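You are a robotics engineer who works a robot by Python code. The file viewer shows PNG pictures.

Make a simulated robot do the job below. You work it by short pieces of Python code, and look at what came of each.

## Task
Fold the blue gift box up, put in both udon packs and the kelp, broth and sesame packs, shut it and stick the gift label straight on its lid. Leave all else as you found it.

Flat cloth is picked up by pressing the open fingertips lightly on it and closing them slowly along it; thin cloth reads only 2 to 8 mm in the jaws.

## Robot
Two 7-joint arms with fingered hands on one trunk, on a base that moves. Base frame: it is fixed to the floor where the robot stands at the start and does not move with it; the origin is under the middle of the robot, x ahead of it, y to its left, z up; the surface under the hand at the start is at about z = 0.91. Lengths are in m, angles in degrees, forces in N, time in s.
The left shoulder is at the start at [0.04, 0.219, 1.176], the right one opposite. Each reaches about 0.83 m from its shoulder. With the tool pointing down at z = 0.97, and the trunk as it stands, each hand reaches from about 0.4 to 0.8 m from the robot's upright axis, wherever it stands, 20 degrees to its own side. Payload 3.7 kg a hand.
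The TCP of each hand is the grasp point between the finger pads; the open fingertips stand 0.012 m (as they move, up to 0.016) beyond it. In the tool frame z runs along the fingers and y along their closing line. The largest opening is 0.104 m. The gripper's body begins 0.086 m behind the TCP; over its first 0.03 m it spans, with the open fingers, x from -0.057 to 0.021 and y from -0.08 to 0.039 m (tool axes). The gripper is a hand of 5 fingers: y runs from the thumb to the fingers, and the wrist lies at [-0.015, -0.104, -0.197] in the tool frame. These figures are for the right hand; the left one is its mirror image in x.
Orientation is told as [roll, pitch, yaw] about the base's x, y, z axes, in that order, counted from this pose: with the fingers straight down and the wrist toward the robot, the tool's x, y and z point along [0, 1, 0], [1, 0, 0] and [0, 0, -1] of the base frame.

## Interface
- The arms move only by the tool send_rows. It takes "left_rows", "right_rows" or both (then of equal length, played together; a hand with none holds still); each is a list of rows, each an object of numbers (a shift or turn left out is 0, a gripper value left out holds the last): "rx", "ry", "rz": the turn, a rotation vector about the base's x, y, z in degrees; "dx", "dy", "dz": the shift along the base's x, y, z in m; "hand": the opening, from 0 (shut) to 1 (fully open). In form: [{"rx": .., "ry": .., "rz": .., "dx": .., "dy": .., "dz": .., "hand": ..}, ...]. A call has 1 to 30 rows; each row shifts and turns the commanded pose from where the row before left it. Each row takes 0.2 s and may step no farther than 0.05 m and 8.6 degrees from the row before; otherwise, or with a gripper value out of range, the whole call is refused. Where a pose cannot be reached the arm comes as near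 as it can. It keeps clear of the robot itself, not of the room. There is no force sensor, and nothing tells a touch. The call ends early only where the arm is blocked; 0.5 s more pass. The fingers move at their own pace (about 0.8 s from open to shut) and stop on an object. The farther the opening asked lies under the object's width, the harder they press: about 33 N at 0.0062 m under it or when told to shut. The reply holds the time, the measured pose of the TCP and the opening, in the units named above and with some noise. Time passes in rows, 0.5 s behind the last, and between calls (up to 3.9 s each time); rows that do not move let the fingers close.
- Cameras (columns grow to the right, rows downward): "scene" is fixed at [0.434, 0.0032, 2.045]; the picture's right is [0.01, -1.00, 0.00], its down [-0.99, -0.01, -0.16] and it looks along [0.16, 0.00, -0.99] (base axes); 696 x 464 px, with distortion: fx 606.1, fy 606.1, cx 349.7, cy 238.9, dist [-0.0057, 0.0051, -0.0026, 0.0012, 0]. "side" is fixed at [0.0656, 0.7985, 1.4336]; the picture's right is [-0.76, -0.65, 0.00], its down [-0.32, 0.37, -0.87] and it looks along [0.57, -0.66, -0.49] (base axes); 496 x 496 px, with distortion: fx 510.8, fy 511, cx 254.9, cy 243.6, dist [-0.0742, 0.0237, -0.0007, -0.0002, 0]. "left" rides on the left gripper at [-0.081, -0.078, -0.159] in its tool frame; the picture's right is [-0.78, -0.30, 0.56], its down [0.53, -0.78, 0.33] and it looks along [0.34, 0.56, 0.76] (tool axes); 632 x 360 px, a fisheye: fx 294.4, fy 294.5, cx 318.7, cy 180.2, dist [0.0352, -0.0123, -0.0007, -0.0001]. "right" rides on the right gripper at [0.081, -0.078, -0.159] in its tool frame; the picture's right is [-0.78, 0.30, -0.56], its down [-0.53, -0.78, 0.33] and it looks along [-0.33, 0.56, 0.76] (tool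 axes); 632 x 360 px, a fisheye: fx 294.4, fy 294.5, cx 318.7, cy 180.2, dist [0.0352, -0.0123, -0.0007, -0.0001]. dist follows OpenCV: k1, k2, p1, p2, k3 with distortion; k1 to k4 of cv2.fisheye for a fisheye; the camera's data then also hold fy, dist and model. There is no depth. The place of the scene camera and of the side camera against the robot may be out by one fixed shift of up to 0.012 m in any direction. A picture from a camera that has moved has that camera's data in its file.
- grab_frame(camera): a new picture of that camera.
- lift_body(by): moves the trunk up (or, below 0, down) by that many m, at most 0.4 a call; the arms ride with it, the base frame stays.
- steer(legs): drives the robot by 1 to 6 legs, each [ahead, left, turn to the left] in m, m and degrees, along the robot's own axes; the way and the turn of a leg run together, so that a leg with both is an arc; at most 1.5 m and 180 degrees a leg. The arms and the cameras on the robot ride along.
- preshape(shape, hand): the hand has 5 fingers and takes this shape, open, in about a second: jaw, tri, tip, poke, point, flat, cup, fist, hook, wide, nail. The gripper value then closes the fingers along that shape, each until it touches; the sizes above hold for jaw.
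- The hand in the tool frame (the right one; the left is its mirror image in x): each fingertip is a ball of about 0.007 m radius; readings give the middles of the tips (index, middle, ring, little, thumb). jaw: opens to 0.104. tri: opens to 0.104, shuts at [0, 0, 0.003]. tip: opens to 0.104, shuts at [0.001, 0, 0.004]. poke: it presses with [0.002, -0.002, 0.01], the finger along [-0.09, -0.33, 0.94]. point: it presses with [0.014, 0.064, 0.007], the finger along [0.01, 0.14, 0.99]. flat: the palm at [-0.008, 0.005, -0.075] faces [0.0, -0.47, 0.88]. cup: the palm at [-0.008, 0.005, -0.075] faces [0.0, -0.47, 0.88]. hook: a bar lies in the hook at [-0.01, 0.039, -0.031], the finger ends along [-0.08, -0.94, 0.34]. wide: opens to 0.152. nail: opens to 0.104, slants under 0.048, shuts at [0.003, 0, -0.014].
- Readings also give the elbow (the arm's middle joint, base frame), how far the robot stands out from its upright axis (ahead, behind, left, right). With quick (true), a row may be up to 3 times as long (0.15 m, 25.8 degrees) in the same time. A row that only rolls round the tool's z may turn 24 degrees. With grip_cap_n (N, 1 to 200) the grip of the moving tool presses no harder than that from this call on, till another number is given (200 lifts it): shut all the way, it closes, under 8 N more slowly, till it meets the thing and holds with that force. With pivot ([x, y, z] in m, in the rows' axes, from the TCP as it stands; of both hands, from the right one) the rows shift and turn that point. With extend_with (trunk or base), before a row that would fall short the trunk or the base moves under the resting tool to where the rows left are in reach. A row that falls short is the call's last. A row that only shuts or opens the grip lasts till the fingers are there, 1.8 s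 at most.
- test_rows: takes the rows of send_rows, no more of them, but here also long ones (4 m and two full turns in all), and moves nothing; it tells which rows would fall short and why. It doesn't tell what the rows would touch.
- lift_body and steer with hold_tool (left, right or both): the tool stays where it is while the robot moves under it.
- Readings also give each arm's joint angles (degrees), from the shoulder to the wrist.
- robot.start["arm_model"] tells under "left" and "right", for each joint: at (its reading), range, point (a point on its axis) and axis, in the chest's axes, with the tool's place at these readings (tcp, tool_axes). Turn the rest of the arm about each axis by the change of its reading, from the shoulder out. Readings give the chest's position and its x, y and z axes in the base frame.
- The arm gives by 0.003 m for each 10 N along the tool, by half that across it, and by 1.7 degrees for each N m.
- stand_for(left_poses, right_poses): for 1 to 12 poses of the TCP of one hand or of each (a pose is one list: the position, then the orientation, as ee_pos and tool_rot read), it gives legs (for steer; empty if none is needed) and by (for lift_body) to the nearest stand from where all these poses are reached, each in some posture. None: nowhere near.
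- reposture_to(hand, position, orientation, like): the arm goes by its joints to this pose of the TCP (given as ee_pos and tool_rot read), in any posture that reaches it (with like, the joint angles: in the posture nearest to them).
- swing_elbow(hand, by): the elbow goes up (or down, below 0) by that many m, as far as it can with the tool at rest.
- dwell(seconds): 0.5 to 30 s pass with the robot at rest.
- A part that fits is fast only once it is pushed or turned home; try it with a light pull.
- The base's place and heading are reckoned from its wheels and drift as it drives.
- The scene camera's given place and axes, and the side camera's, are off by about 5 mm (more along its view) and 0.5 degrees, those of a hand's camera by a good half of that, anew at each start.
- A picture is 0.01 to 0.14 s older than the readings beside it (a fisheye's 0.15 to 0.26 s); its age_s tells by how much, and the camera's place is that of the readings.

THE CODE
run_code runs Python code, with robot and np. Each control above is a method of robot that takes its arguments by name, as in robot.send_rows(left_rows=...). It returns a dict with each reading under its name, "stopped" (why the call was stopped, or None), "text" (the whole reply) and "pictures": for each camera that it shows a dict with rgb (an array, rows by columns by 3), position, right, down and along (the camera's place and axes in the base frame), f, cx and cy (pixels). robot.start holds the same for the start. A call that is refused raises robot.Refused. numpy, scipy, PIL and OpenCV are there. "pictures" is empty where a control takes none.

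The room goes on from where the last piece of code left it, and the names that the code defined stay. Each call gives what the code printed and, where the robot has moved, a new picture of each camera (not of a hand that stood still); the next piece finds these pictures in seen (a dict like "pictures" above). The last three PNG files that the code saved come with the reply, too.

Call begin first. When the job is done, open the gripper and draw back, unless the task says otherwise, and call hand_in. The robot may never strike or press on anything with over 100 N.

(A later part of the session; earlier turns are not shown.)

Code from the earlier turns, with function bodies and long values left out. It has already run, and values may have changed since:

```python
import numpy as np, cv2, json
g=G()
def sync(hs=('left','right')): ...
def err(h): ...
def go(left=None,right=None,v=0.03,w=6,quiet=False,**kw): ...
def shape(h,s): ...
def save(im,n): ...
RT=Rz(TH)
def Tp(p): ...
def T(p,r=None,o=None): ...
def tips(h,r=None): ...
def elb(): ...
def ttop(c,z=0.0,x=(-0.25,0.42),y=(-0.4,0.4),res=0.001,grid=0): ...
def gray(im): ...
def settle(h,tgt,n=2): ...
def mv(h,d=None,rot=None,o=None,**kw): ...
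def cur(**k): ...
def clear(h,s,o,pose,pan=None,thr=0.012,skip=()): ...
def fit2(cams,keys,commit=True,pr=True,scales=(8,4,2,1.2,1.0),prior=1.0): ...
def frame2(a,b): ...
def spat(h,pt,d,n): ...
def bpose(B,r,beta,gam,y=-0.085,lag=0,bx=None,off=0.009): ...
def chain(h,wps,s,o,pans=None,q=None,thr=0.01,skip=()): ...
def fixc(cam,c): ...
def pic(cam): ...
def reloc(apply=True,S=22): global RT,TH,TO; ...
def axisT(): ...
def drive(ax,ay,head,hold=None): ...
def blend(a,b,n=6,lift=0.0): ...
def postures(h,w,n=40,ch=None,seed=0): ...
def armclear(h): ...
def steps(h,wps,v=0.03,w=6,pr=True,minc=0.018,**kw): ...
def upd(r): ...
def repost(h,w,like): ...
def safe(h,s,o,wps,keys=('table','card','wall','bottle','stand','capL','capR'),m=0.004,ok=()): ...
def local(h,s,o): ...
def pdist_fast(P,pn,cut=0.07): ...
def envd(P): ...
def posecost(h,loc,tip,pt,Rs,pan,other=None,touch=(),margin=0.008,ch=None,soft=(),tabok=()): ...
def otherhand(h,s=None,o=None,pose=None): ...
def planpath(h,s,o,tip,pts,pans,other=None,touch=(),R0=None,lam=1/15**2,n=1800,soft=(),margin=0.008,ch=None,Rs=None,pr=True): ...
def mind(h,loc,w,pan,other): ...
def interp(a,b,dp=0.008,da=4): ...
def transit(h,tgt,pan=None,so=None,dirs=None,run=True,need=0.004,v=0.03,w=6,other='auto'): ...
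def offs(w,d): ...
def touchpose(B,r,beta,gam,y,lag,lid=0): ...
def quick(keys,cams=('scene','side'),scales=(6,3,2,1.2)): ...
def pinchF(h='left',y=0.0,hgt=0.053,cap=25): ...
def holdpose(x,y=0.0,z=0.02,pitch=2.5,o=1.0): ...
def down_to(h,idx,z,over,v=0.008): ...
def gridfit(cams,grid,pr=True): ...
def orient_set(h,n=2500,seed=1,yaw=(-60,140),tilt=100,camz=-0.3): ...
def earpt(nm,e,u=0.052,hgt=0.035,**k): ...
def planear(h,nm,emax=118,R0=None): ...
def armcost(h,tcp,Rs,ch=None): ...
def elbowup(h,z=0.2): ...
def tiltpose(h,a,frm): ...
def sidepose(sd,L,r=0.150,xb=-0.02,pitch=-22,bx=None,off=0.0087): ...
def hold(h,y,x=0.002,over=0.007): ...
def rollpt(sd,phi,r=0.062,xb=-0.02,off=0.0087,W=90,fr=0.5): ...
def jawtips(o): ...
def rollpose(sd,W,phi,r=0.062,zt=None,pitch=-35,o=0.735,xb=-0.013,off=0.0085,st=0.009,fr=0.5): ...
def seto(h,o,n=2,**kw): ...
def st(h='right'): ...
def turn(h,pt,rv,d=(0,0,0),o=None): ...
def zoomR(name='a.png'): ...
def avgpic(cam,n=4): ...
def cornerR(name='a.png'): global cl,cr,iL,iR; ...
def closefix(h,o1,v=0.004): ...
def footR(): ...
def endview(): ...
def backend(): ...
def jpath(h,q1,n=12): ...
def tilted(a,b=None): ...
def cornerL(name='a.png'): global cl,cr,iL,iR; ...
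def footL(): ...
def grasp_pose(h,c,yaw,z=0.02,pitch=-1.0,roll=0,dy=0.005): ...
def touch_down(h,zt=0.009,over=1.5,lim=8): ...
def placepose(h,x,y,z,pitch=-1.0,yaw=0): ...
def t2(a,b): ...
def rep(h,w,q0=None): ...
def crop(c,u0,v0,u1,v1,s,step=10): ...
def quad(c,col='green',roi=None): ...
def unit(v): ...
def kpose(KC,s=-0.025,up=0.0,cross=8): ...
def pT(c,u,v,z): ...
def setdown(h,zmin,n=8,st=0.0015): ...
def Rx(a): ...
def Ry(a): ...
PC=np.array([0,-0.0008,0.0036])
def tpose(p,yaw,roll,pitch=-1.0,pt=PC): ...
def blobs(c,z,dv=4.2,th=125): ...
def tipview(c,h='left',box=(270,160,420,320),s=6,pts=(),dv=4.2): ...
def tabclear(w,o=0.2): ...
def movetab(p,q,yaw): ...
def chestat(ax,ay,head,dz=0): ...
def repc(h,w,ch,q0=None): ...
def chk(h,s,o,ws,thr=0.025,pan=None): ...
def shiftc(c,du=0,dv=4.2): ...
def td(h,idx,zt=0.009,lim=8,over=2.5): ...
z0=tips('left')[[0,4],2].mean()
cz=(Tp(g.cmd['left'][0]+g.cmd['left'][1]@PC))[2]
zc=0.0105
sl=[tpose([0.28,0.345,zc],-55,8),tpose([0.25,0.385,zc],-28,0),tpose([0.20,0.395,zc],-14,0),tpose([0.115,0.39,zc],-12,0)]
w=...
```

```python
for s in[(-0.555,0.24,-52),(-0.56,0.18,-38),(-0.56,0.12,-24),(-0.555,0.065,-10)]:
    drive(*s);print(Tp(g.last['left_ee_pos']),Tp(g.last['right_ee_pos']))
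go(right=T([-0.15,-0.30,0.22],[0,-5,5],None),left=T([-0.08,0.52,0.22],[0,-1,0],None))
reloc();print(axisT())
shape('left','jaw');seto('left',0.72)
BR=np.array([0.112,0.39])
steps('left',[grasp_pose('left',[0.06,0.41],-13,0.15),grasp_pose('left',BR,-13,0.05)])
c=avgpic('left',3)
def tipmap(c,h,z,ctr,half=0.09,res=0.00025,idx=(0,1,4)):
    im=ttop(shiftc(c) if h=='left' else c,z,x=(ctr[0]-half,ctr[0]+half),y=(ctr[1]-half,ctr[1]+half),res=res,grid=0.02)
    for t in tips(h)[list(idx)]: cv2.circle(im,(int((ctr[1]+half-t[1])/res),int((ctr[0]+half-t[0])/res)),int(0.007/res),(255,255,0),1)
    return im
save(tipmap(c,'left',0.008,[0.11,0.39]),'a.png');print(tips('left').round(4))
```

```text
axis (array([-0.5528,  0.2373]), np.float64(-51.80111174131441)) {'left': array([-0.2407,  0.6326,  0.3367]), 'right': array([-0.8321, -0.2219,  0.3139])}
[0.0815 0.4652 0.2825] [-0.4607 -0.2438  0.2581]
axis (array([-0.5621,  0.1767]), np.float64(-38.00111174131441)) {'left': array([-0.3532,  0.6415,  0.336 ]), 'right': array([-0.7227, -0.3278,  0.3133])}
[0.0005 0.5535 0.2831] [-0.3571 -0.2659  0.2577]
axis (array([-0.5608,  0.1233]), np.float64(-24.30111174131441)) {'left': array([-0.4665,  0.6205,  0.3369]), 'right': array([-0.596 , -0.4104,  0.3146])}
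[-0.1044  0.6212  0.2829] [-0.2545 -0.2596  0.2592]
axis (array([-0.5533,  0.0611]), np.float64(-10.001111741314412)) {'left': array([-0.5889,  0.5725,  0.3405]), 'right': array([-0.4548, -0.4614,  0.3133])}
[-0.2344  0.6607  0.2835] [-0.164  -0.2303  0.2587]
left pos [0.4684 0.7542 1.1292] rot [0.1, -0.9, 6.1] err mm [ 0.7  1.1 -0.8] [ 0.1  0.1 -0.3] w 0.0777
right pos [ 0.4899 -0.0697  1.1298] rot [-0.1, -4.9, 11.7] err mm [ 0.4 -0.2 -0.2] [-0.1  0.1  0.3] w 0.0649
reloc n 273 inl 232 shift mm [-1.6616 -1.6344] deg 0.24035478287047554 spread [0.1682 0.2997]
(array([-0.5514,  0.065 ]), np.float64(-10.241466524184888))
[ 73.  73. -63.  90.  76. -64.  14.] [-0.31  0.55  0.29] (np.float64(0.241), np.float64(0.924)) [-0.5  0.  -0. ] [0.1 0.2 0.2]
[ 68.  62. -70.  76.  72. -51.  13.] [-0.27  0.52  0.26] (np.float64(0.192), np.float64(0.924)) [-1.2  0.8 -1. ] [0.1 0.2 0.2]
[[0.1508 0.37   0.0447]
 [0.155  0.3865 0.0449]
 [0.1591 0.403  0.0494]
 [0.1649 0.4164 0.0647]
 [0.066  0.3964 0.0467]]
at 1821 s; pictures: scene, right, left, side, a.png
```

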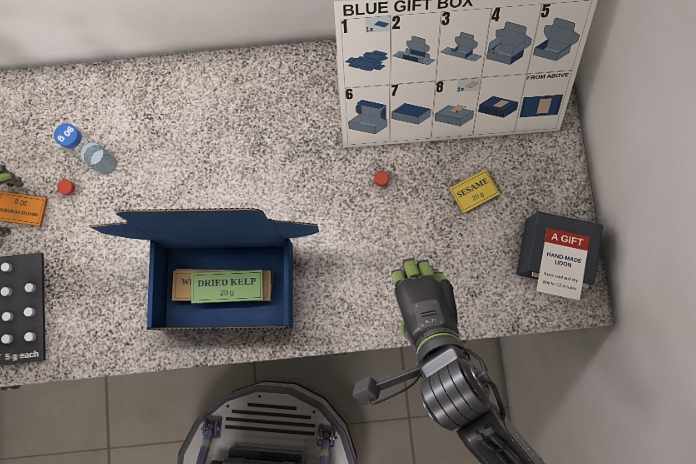

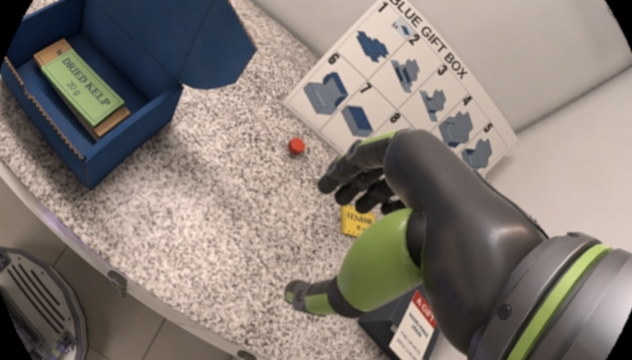

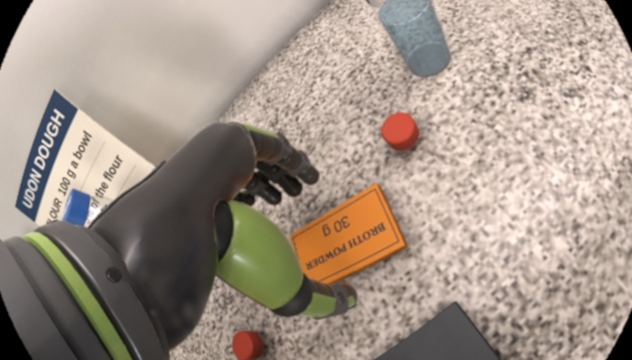

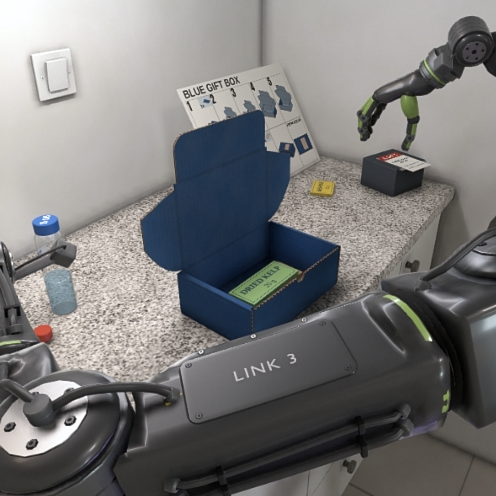

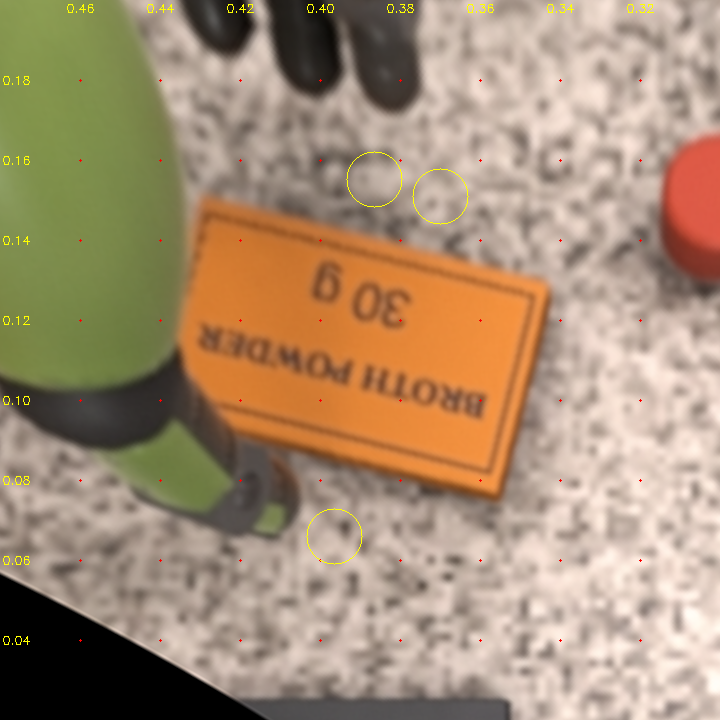

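```python
BR=np.array([0.1145,0.392])
gp=grasp_pose('left',BR,-14.3,0.019,pitch=-1.5,dy=0.004)
seto('left',0.64)
go(left=gp,v=0.012,quiet=True);settle('left',gp);print(tips('left')[[0,1,4]].round(4))
td('left',[0,1,4],over=2.0)
seto('left',0.3,n=7,grip_cap_n=5);w0=g.last['left_gripper_width'];print(w0,tips('left')[[0,1,4]].round(4))
carry=[T([0.07,0.35,0.035],[0,-1,-14],None),T([0.0,0.285,0.04],[0,-1,-12],None),T([-0.10,0.24,0.06],[0,-1,-8],None),T([-0.115,0.20,0.11],[0,-1,-6],None),placepose('left',-0.025,0.06,0.112),placepose('left',-0.003,0.03,0.085),placepose('left',-0.002,0.025,0.056)]
chk('left','jaw',0.5,carry,pan=cur())
mv('left',[0,0,0.012],v=0.005);c0=pic('left')
save(crop(c0,220,130,440,330,4),'a.png')
```

```text
[[0.152  0.3727 0.017 ]
 [0.1571 0.389  0.0169]
 [0.0755 0.3986 0.0162]]
[0.0159 0.0159 0.015 ] 0.4
[0.0133 0.0133 0.0126] -0.6
[0.012  0.0119 0.0112] -0.5
[0.011  0.0109 0.0102] -0.0
[0.0097 0.0096 0.0089] 0.2
[0.0094 0.0093 0.0085] 1.4
[0.0097 0.0096 0.0091] 3.3
0.0489 [[0.138  0.3759 0.0099]
 [0.1425 0.3923 0.0097]
 [0.0749 0.3984 0.0092]]
(array([ 65.,  65., -71.,  89.,  65., -50.,  24.]), 0.0, 'E', array([-0.288,  0.53 ,  0.255]), 'W', array([-0.031,  0.391,  0.23 ]), {})
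(array([ 63.,  68., -72., 110.,  51., -59.,  48.]), 0.0, 'E', array([-0.3  ,  0.538,  0.256]), 'W', array([-0.102,  0.322,  0.235]), {})
(array([ 62.,  70., -72., 134.,  42., -75.,  70.]), 0.0001, 'E', array([-0.309,  0.544,  0.258]), 'W', array([-0.205,  0.27 ,  0.255]), {})
(array([ 69.,  61., -68., 138.,  48., -91.,  75.]), 0.0, 'E', array([-0.266,  0.512,  0.258]), 'W', array([-0.221,  0.226,  0.305]), {})
(array([  73.,   32.,  -73.,  122.,   43., -103.,   83.]), 0.0, 'E', array([-0.182,  0.378,  0.237]), 'W', array([-0.198,  0.093,  0.307]), {})
(array([ 72.,  26., -76., 114.,  39., -99.,  82.]), 0.0, 'E', array([-0.177,  0.35 ,  0.225]), 'W', array([-0.178,  0.061,  0.28 ]), {})
(array([ 69.,  26., -78., 112.,  35., -96.,  83.]), 0.0, 'E', array([-0.181,  0.347,  0.212]), 'W', array([-0.178,  0.056,  0.251]), {})
{'table': (2, 'th3:2', array([0.11, 0.38, 0.01])), 'tray0': (10, 'th3:10', array([0.08, 0.36, 0.03])), 'L': (19, 'th3:19', array([-0.1 ,  0.13,  0.11])), 'Ls': (19, 'idx3:19', array([-0.1 ,  0.13,  0.11])), 'Li': (19, 'th3:19', array([-0.1 ,  0.13,  0.11])), 'F': (20, 'th3:20', array([-0.07,  0.03,  0.07])), 'FL': (24, 'th3:24', array([-0.1 ,  0.13,  0.11])), 'lid': (17, 'mid2:17', array([-0.07,  0.03,  0.07])), 'B': (20, 'mid2:20', array([-0.07,  0.03,  0.06]))}
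every row is in reach
left fingertips at the last pose, as now bent (base frame): [[0.556, 0.263, 0.962], [0.556, 0.28, 0.962], [0.554, 0.296, 0.966], [0.551, 0.312, 0.978], [0.489, 0.267, 0.962]]
left pos [0.671  0.6417 0.932 ] rot [-0.3, -1.6, -7.8] err mm [-1.2  0.1  0.4] [ 0.1  0.2 -0.2] w 0.0473
at 1831 s; pictures: scene, left, side, a.png
```

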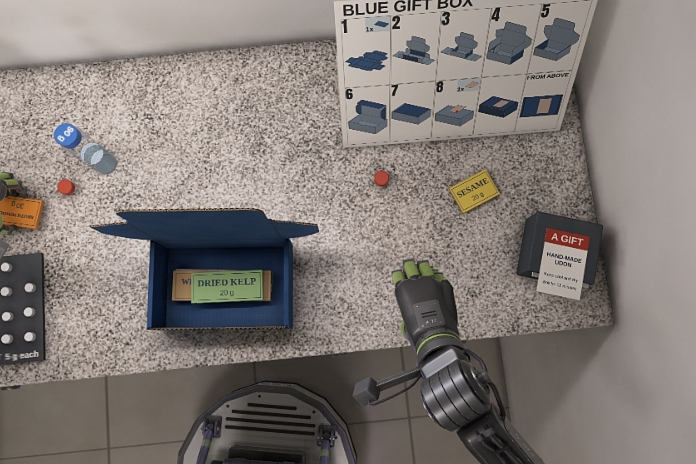

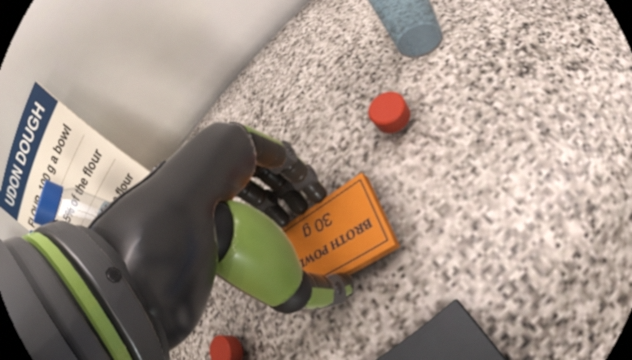

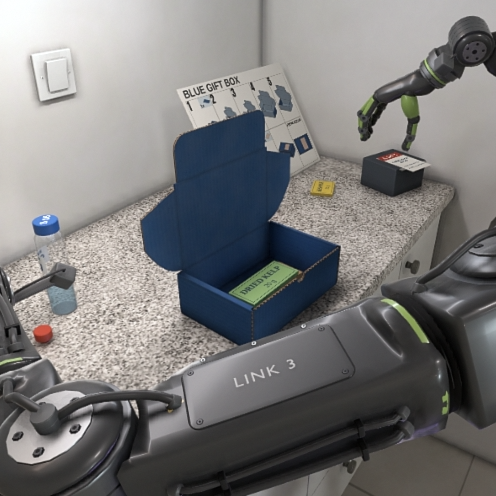

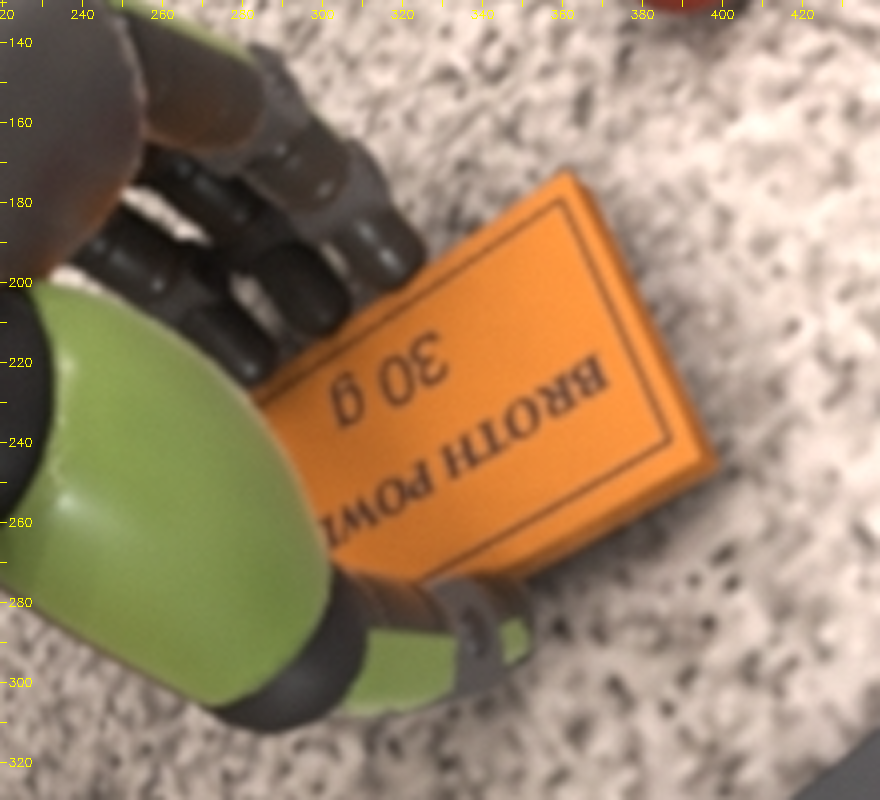

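```python
low=[T([0.09,0.35,0.028],[0,-1.5,-14],None),T([0.065,0.29,0.028],[0,-1.5,-12],None),T([0.0,0.26,0.028],[0,-1.5,-10],None),T([-0.09,0.215,0.028],[0,-1.5,-6],None)]
go(left=low,v=0.025)
c1=pic('left');save(np.hstack([crop(c0,280,150,420,300,4),crop(c1,280,150,420,300,4)]),'a.png')
```

```text
left pos [0.4888 0.4467 0.938 ] rot [-0.1, -1.5, 0.9] err mm [-0.6  0.1 -0. ] [-0.1 -0.   0.3] w 0.0482
at 1834 s; pictures: scene, left, side, a.png
```

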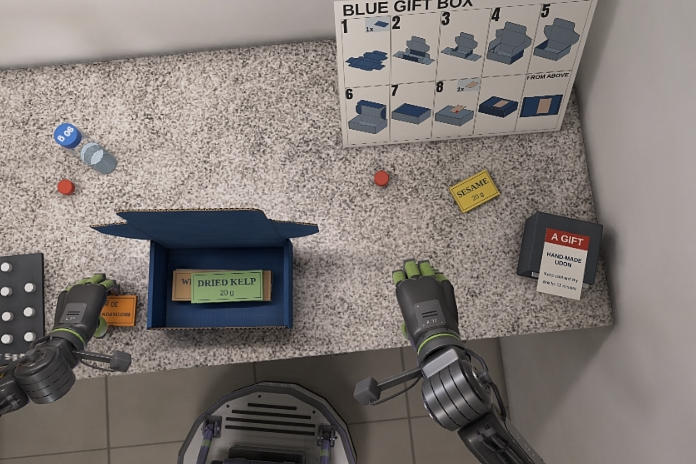

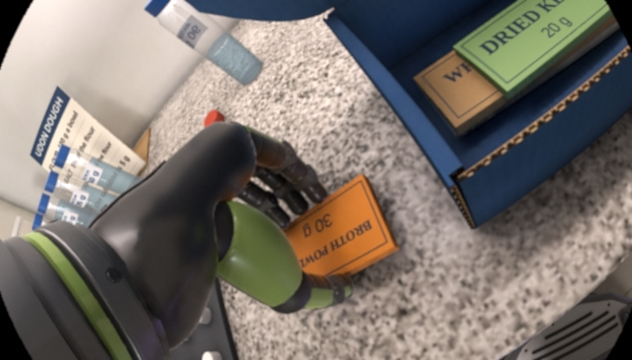

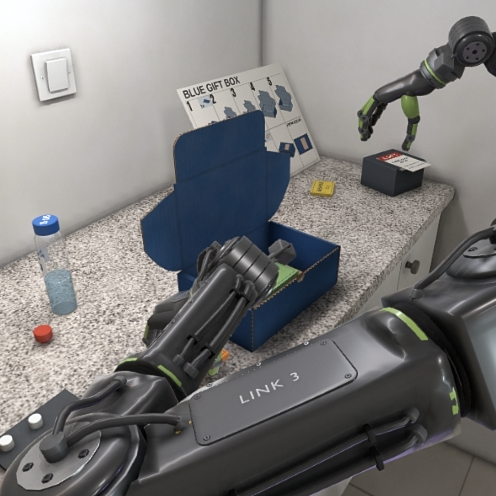

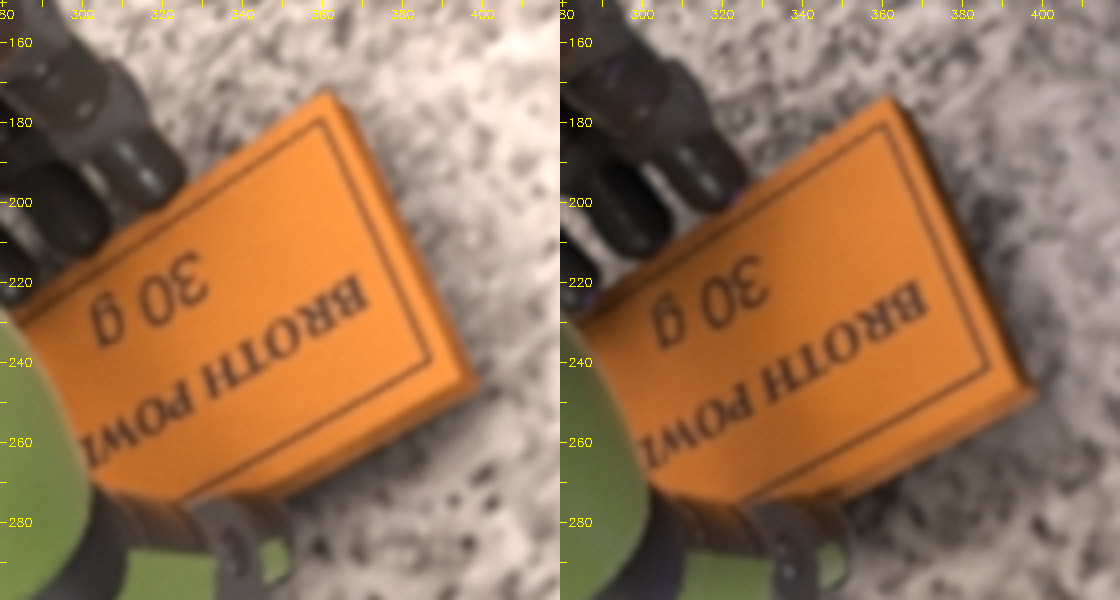

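```python
go(left=[T([-0.10,0.205,0.112],[0,-1.5,-5],None),placepose('left',-0.02,0.06,0.115),placepose('left',-0.005,0.02,0.09),placepose('left',-0.004,0.012,0.054)],v=0.025)
print(g.last['left_gripper_width'],tips('left')[[0,1,4]].round(4))
c1=pic('left');save(crop(c1,200,100,480,340,3),'a.png')
if g.last['left_gripper_width']>0.04:
    setdown('left',0.0445,n=5)
```

```text
left pos [0.527  0.2561 0.9635] rot [0.3, -1.2, 1.7] err mm [-0.3  1.8 -0.5] [ 0.3 -0.2 -0.2] w 0.0321
0.0321 [[-0.052   0.0135  0.05  ]
 [-0.0503  0.0303  0.05  ]
 [-0.099   0.0233  0.0501]]
at 1838 s; pictures: scene, left, side, a.png
```

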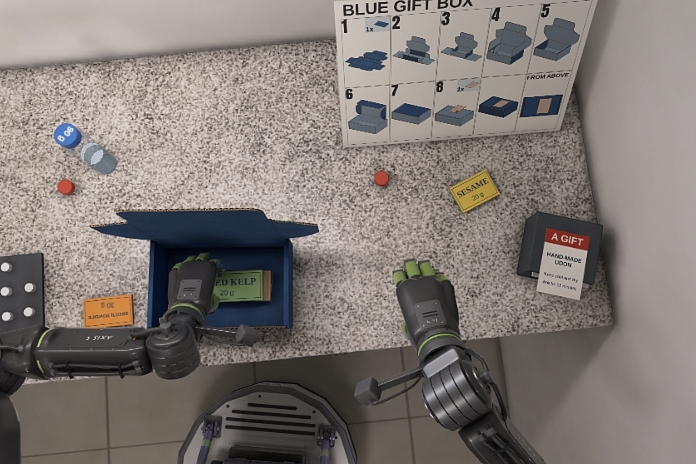

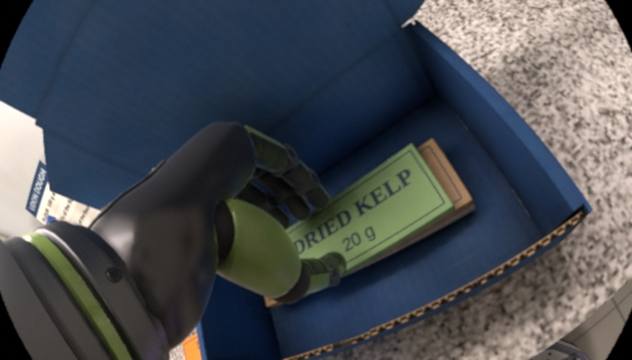

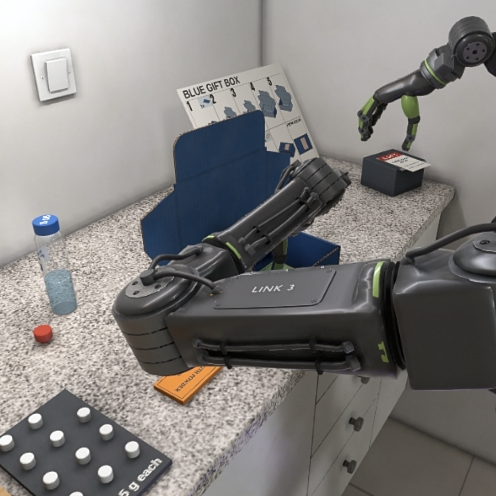

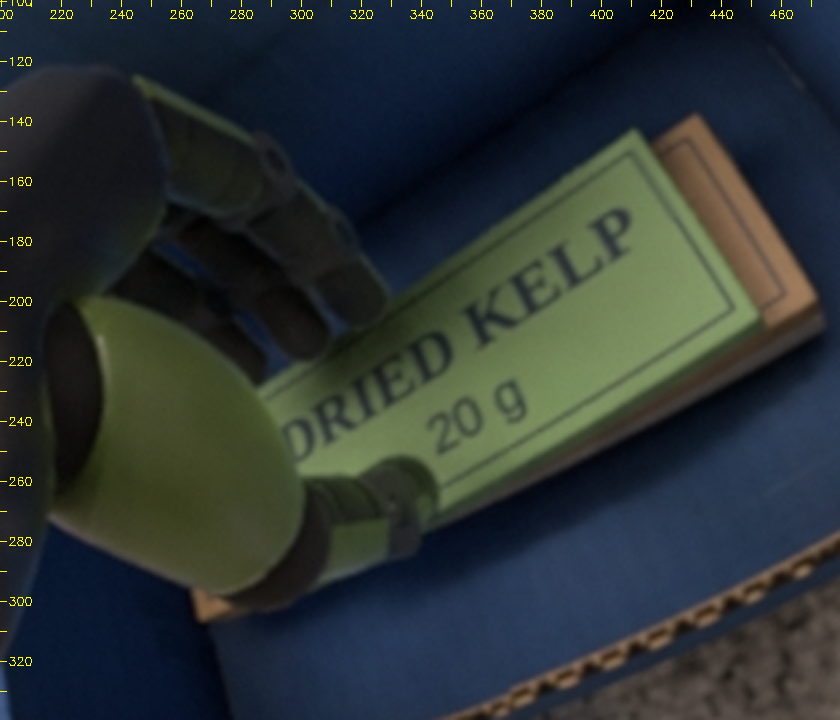

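```python
go(left=[placepose('left',-0.005,0.02,0.09),placepose('left',-0.025,0.04,0.125)],v=0.02)
seto('left',0.66,grip_cap_n=200)
steps('left',[T([-0.115,0.16,0.125],[0,-1,-5],None),T([-0.11,0.22,0.11],[0,-1,-5],None),T([-0.105,0.225,0.05],[0,-1,-5],None)])
c=avgpic('left',3);save(tipmap(c,'left',0.008,[-0.10,0.215]),'a.png')
cc=pic('scene');save(crop(cc,70,190,330,345,3.5),'b.png')
```

```text
left pos [0.5044 0.2833 1.0347] rot [0.2, -0.7, 1.8] err mm [-1.   1.7 -0.3] [ 0.2  0.3 -0.1] w 0.0321
[  71.   50.  -66.  136.   49. -100.   79.] [-0.23  0.47  0.25] (np.float64(0.184), np.float64(0.844)) [-0.5  1.5 -0.3] [0.3 0.4 0.1]
[ 65.  65. -64. 138.  49. -89.  73.] [-0.28  0.53  0.26] (np.float64(0.202), np.float64(0.905)) [-0.2  0.7  0.2] [0.3 0.4 0.1]
[ 58.  66. -71. 135.  38. -81.  75.] [-0.29  0.53  0.24] (np.float64(0.188), np.float64(0.909)) [-0.6  2.4 -1.3] [0.3 0.4 0.1]
at 1844 s; pictures: scene, left, side, a.png, b.png
```

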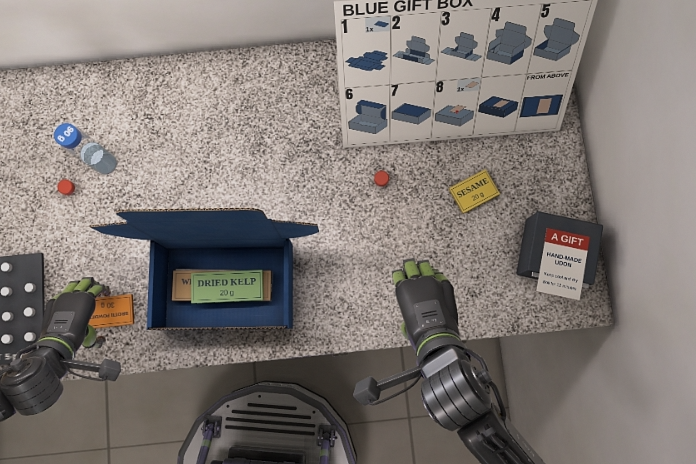

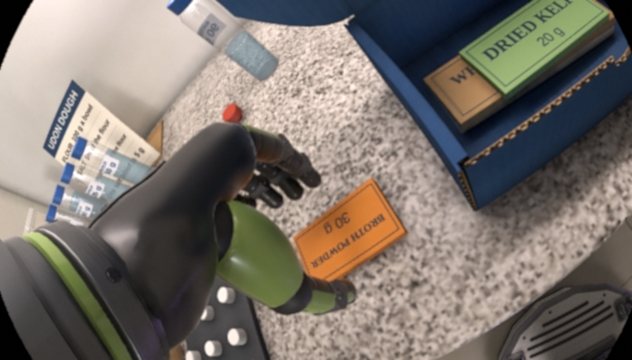

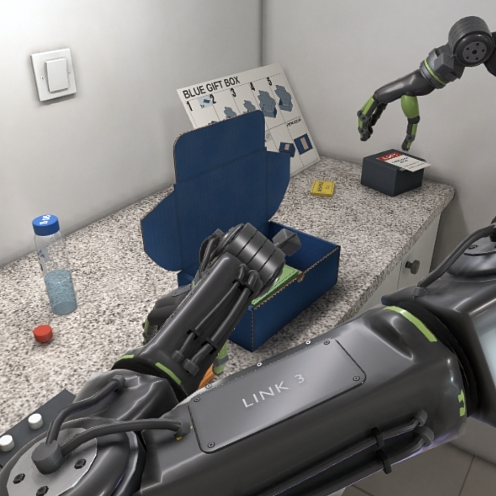

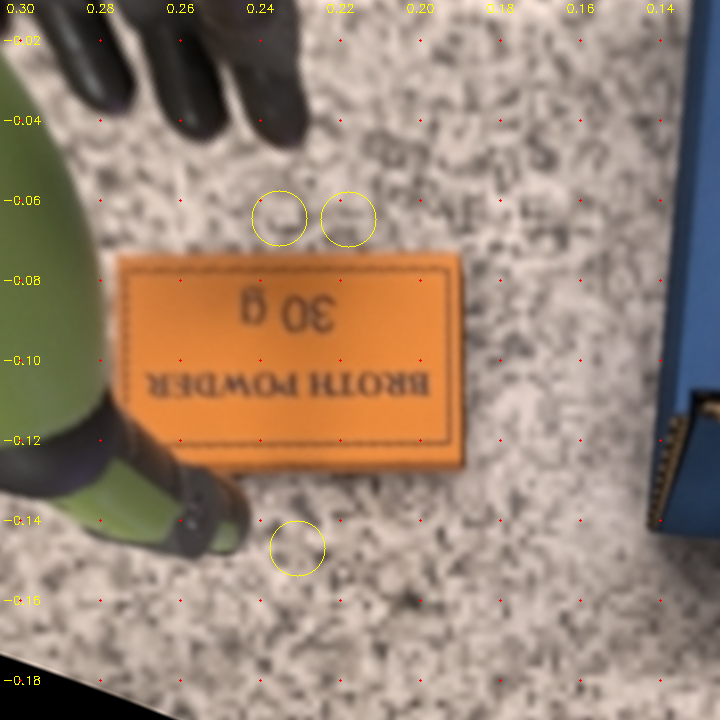

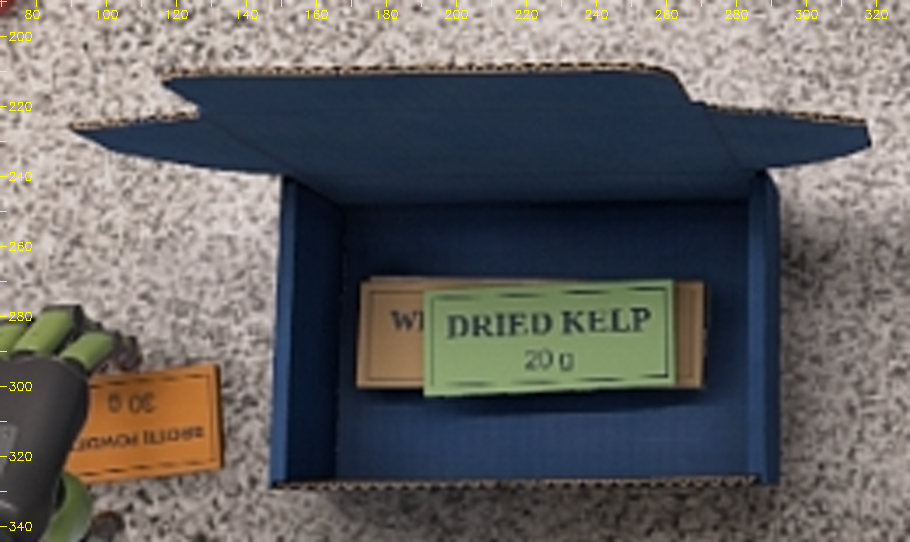

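```python
BR=np.array([-0.0985,0.2325])
seto('left',0.60)
gp=grasp_pose('left',BR,0.3,0.019,pitch=-1.0,dy=0.005)
go(left=gp,v=0.012,quiet=True);settle('left',gp);print(tips('left')[[0,1,4]].round(4))
td('left',[0,1,4],over=2.5)
seto('left',0.3,n=7,grip_cap_n=2.5);print(g.last['left_gripper_width'],tips('left')[[0,1,4]].round(4))
cs0=[pic('left')]
mv('left',[0,0,0.008],v=0.004,quiet=True);cs0.append(pic('left'));print(g.last['left_gripper_width'],tips('left')[[0,1,4]].round(4))
for i in range(3):
    upd(robot.dwell(seconds=2.5));cs0.append(pic('left'));print(g.last['t'],g.last['left_gripper_width'])
def track(c0,c1,box):
    u0,v0,u1,v1=box;a=cv2.resize(gray(c0['rgb'][v0:v1,u0:u1]),None,fx=5,fy=5,interpolation=cv2.INTER_CUBIC);b=cv2.resize(gray(c1['rgb'][v0-12:v1+12,u0-12:u1+12]),None,fx=5,fy=5,interpolation=cv2.INTER_CUBIC)
    _,mx,_,l=cv2.minMaxLoc(cv2.matchTemplate(b,a,cv2.TM_CCOEFF_NORMED));return round(l[0]/5-12,1),round(l[1]/5-12,1),round(mx,2)
for c in cs0[1:]: print(track(cs0[1],c,(345,205,378,240)),track(cs0[1],c,(300,205,340,235)))
save(np.hstack([crop(c,280,150,420,300,2.5) for c in (cs0[0],cs0[1],cs0[-1])]),'a.png')
```

```text
[[-0.0594  0.2219  0.015 ]
 [-0.0605  0.2379  0.0144]
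 [-0.1368  0.2268  0.0143]]
[0.0137 0.0131 0.013 ] 0.2
[0.0125 0.0119 0.0118] 0.5
[0.0109 0.0103 0.0102] 0.4
[0.0089 0.0083 0.0082] -0.1
[0.0089 0.0083 0.008 ] 1.3
[0.0085 0.0079 0.0078] 2.5
[0.0088 0.0082 0.0083] 4.4
0.0492 [[-0.0685  0.2195  0.0075]
 [-0.0679  0.2362  0.0072]
 [-0.1351  0.2257  0.0082]]
0.0489 [[-0.068   0.2213  0.0141]
 [-0.0675  0.238   0.0139]
 [-0.1347  0.2273  0.0146]]
1856.6 0.0489
1859.1 0.0489
1861.6 0.0489
(-0.2, 0.0, 0.99) (0.2, 0.0, 1.0)
(-0.2, 0.0, 0.99) (0.2, 0.0, 1.0)
(-0.2, 0.0, 0.99) (0.2, 0.0, 1.0)
(-0.2, 0.0, 0.99) (0.2, 0.0, 1.0)
at 1862 s; pictures: scene, left, side, a.png
```

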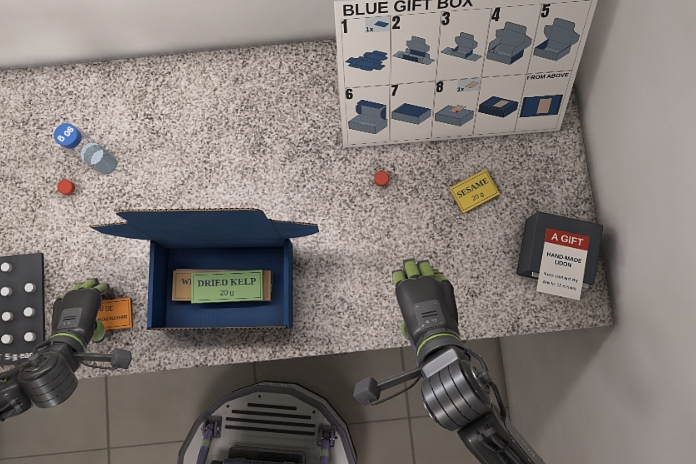

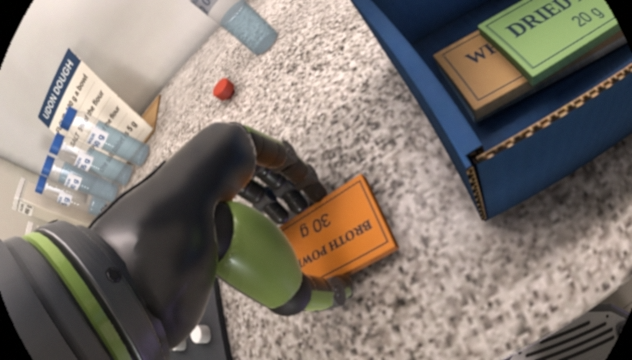

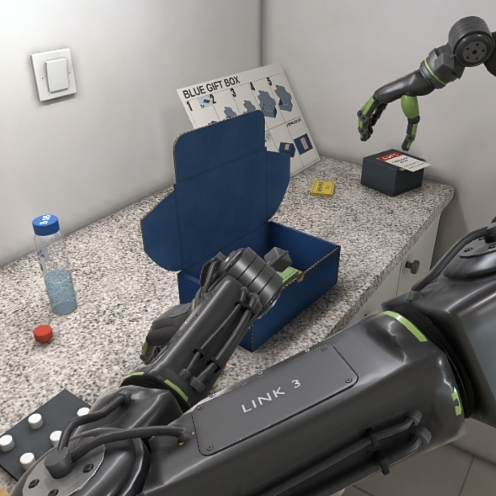

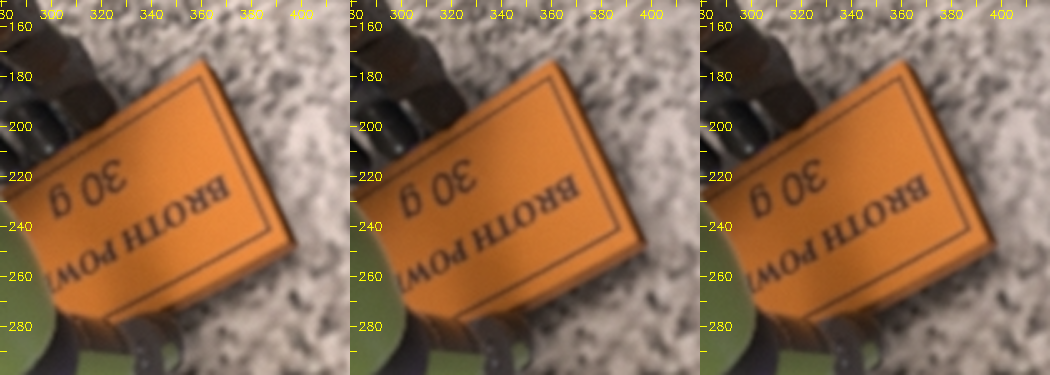

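```python
go(left=[T([-0.10,0.225,0.03],[0,-1,0],None)],v=0.006,quiet=True)
go(left=[T([-0.102,0.21,0.11],[0,-1,-3],None)],v=0.012,quiet=True)
c=pic('left');tr=track(cs0[1],c,(345,205,378,240));print(tr,g.last['left_gripper_width'])
if tr[2]>0.8 and np.hypot(tr[0],tr[1])<2.5:
    go(left=[placepose('left',-0.018,0.07,0.113),placepose('left',-0.005,0.02,0.092),placepose('left',-0.003,0.010,0.054)],v=0.015)
    c=pic('left');print(track(cs0[1],c,(345,205,378,240)),g.last['left_gripper_width'],tips('left')[[0,1,4]].round(4))
else: go(left=[T([-0.10,0.225,0.02],[0,-1,0],None)],v=0.025)
save(crop(c,200,100,480,340,3),'a.png')
```

```text
(-0.2, 0.0, 0.99) 0.0489
left pos [0.529  0.253  0.9626] rot [0.1, -0.8, 1.8] err mm [ 0.6  0.7 -1.4] [ 0.1  0.2 -0.1] w 0.0488
(-0.4, 0.0, 0.91) 0.0488 [[-0.0458  0.0097  0.0492]
 [-0.0438  0.0262  0.049 ]
 [-0.1117  0.0217  0.0502]]
at 1868 s; pictures: scene, left, side, a.png
```

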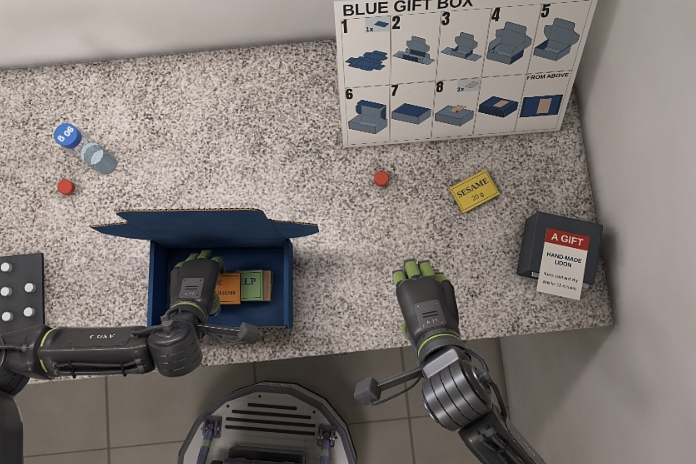

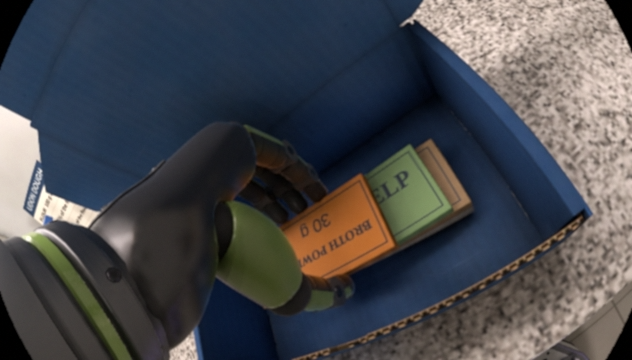

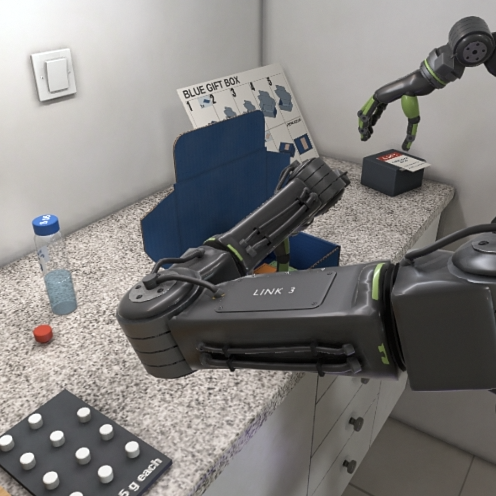

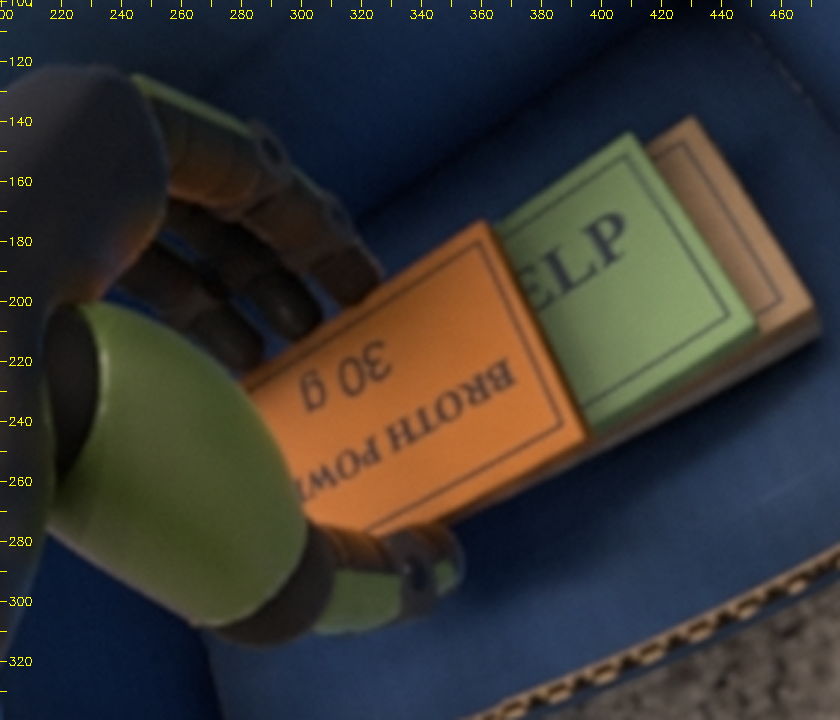

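```python
mv('left',[0.002,-0.004,-0.002],quiet=True,v=0.004)
setdown('left',0.0432,n=5)
seto('left',0.62,n=3,grip_cap_n=200)
go(left=[placepose('left',-0.003,0.008,0.09),placepose('left',-0.025,0.02,0.13)],v=0.015)
steps('left',[T([-0.125,0.16,0.15],[0,0,-4],None),T([-0.12,0.30,0.20],[0,-5,0],None)],pr=False)
SE=np.array([0.059,-0.471])
gs=grasp_pose('right',SE,19.6,0.015)
print(repc('right',gs,None),clear('right','jaw',0.7,gs,cur(),0.04))
for st_ in[(-0.54,0.0,0),(-0.54,0.02,10),(-0.54,-0.03,10)]:
    ch=chestat(*st_);print(st_,repc('right',gs,ch),repc('right',placepose('right',0,0,0.06),ch))
```

```text
[0.0451 0.0449 0.0461] 0.5
[0.0441 0.0439 0.0451] 1.0
[0.0442 0.044  0.0452] 2.6
[0.0415 0.0414 0.0424] 1.4
left pos [0.5058 0.2629 1.04  ] rot [0.1, -0.9, 1.8] err mm [-0.3  1.3  0. ] [ 0.1  0.1 -0.1] w 0.0628
(array([ 78.,  26., -60.,   3.,  99., -59., -66.]), 0.0232, 'E', array([-0.314, -0.351,  0.249]), 'W', array([-0.062, -0.496,  0.208]), {}) {'table': 'th3:4 mid3:4 idx3:5'}
(-0.54, 0.0, 0) (array([ 64.,  56., -64.,  53.,  96., -52., -33.]), 0.0001, 'E', array([-0.327, -0.468,  0.24 ]), 'W', array([-0.039, -0.517,  0.21 ]), {}) (array([ 70.,  17., -80., 108.,  35., -99.,  86.]), 0.0001, 'E', array([-0.211, -0.288,  0.213]), 'W', array([-0.18 ,  0.001,  0.255]), {})
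(-0.54, 0.02, 10) (array([ 59.,  74., -68.,  59., 109., -46., -37.]), 0.0001, 'E', array([-0.323, -0.463,  0.267]), 'W', array([-0.039, -0.517,  0.21 ]), {}) (array([  68.,   32.,  -77.,  119.,   35., -102.,   90.]), 0.0, 'E', array([-0.184, -0.289,  0.213]), 'W', array([-0.18 ,  0.001,  0.255]), {})
(-0.54, -0.03, 10) (array([ 58.,  75., -68.,  70., 100., -43., -23.]), 0.0002, 'E', array([-0.327, -0.516,  0.268]), 'W', array([-0.039, -0.516,  0.21 ]), {}) (array([  69.,   23.,  -79.,  112.,   35., -104.,   92.]), 0.0001, 'E', array([-0.17 , -0.289,  0.212]), 'W', array([-0.18 ,  0.001,  0.255]), {})
at 1879 s; pictures: scene, left, side
```

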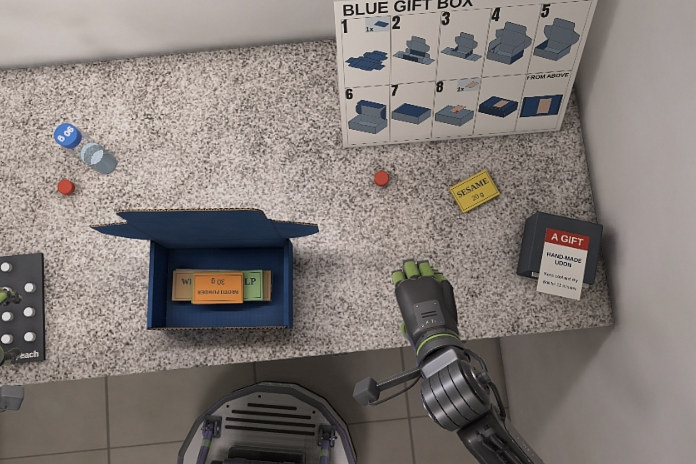

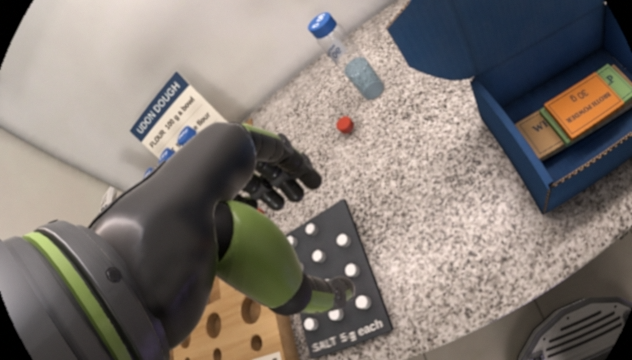

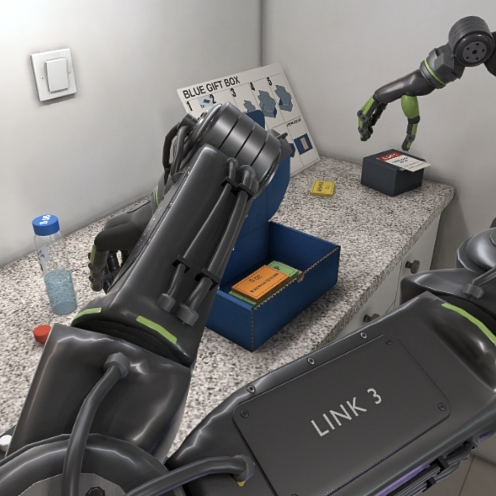

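```python
go(right=T([-0.17,-0.32,0.22],[0,-5,0],None),quiet=True)
drive(-0.548,0.0,2);reloc();print(axisT())
shape('right','tri');seto('right',0.70)
steps('right',[grasp_pose('right',[-0.03,-0.42],15,0.17),grasp_pose('right',SE,19.6,0.05)])
c=avgpic('right',3);print(np.array(g.last['right_fingertips']))
save(tipmap(c,'right',0.008,SE),'a.png');save(tipview(c,'right',box=(240,140,380,320),s=5,dv=0),'b.png')
```

```text
axis (array([-0.5483,  0.0076]), np.float64(1.9585334758151118)) {'left': array([-0.468 ,  0.5402,  0.3151]), 'right': array([-0.4137, -0.5216,  0.3073])}
reloc n 323 inl 222 shift mm [-0.9524  0.8404] deg -0.03013756168415672 spread [0.1636 0.2994]
(array([-0.5473,  0.0064]), np.float64(1.9886710374992687))
[ 71.  79. -58.  95.  87. -65.   1.] [-0.41 -0.52  0.3 ] (np.float64(0.276), np.float64(0.126)) [ 0.7 -3.3 -0.7] [-0.2 -0.1  0.1]
[ 66.  61. -62.  58.  95. -55. -30.] [-0.33 -0.48  0.25] (np.float64(0.19), np.float64(0.138)) [ 0.5 -2.4 -0.4] [ 0.  -0.1 -0.1]
[[ 0.0085  0.0427  0.004 ]
 [-0.0087  0.0434  0.0035]
 [-0.0256 -0.0068 -0.0552]
 [-0.0357 -0.0085 -0.0624]
 [ 0.0004 -0.0437  0.003 ]]
at 1888 s; pictures: scene, right, left, side, a.png, b.png
```

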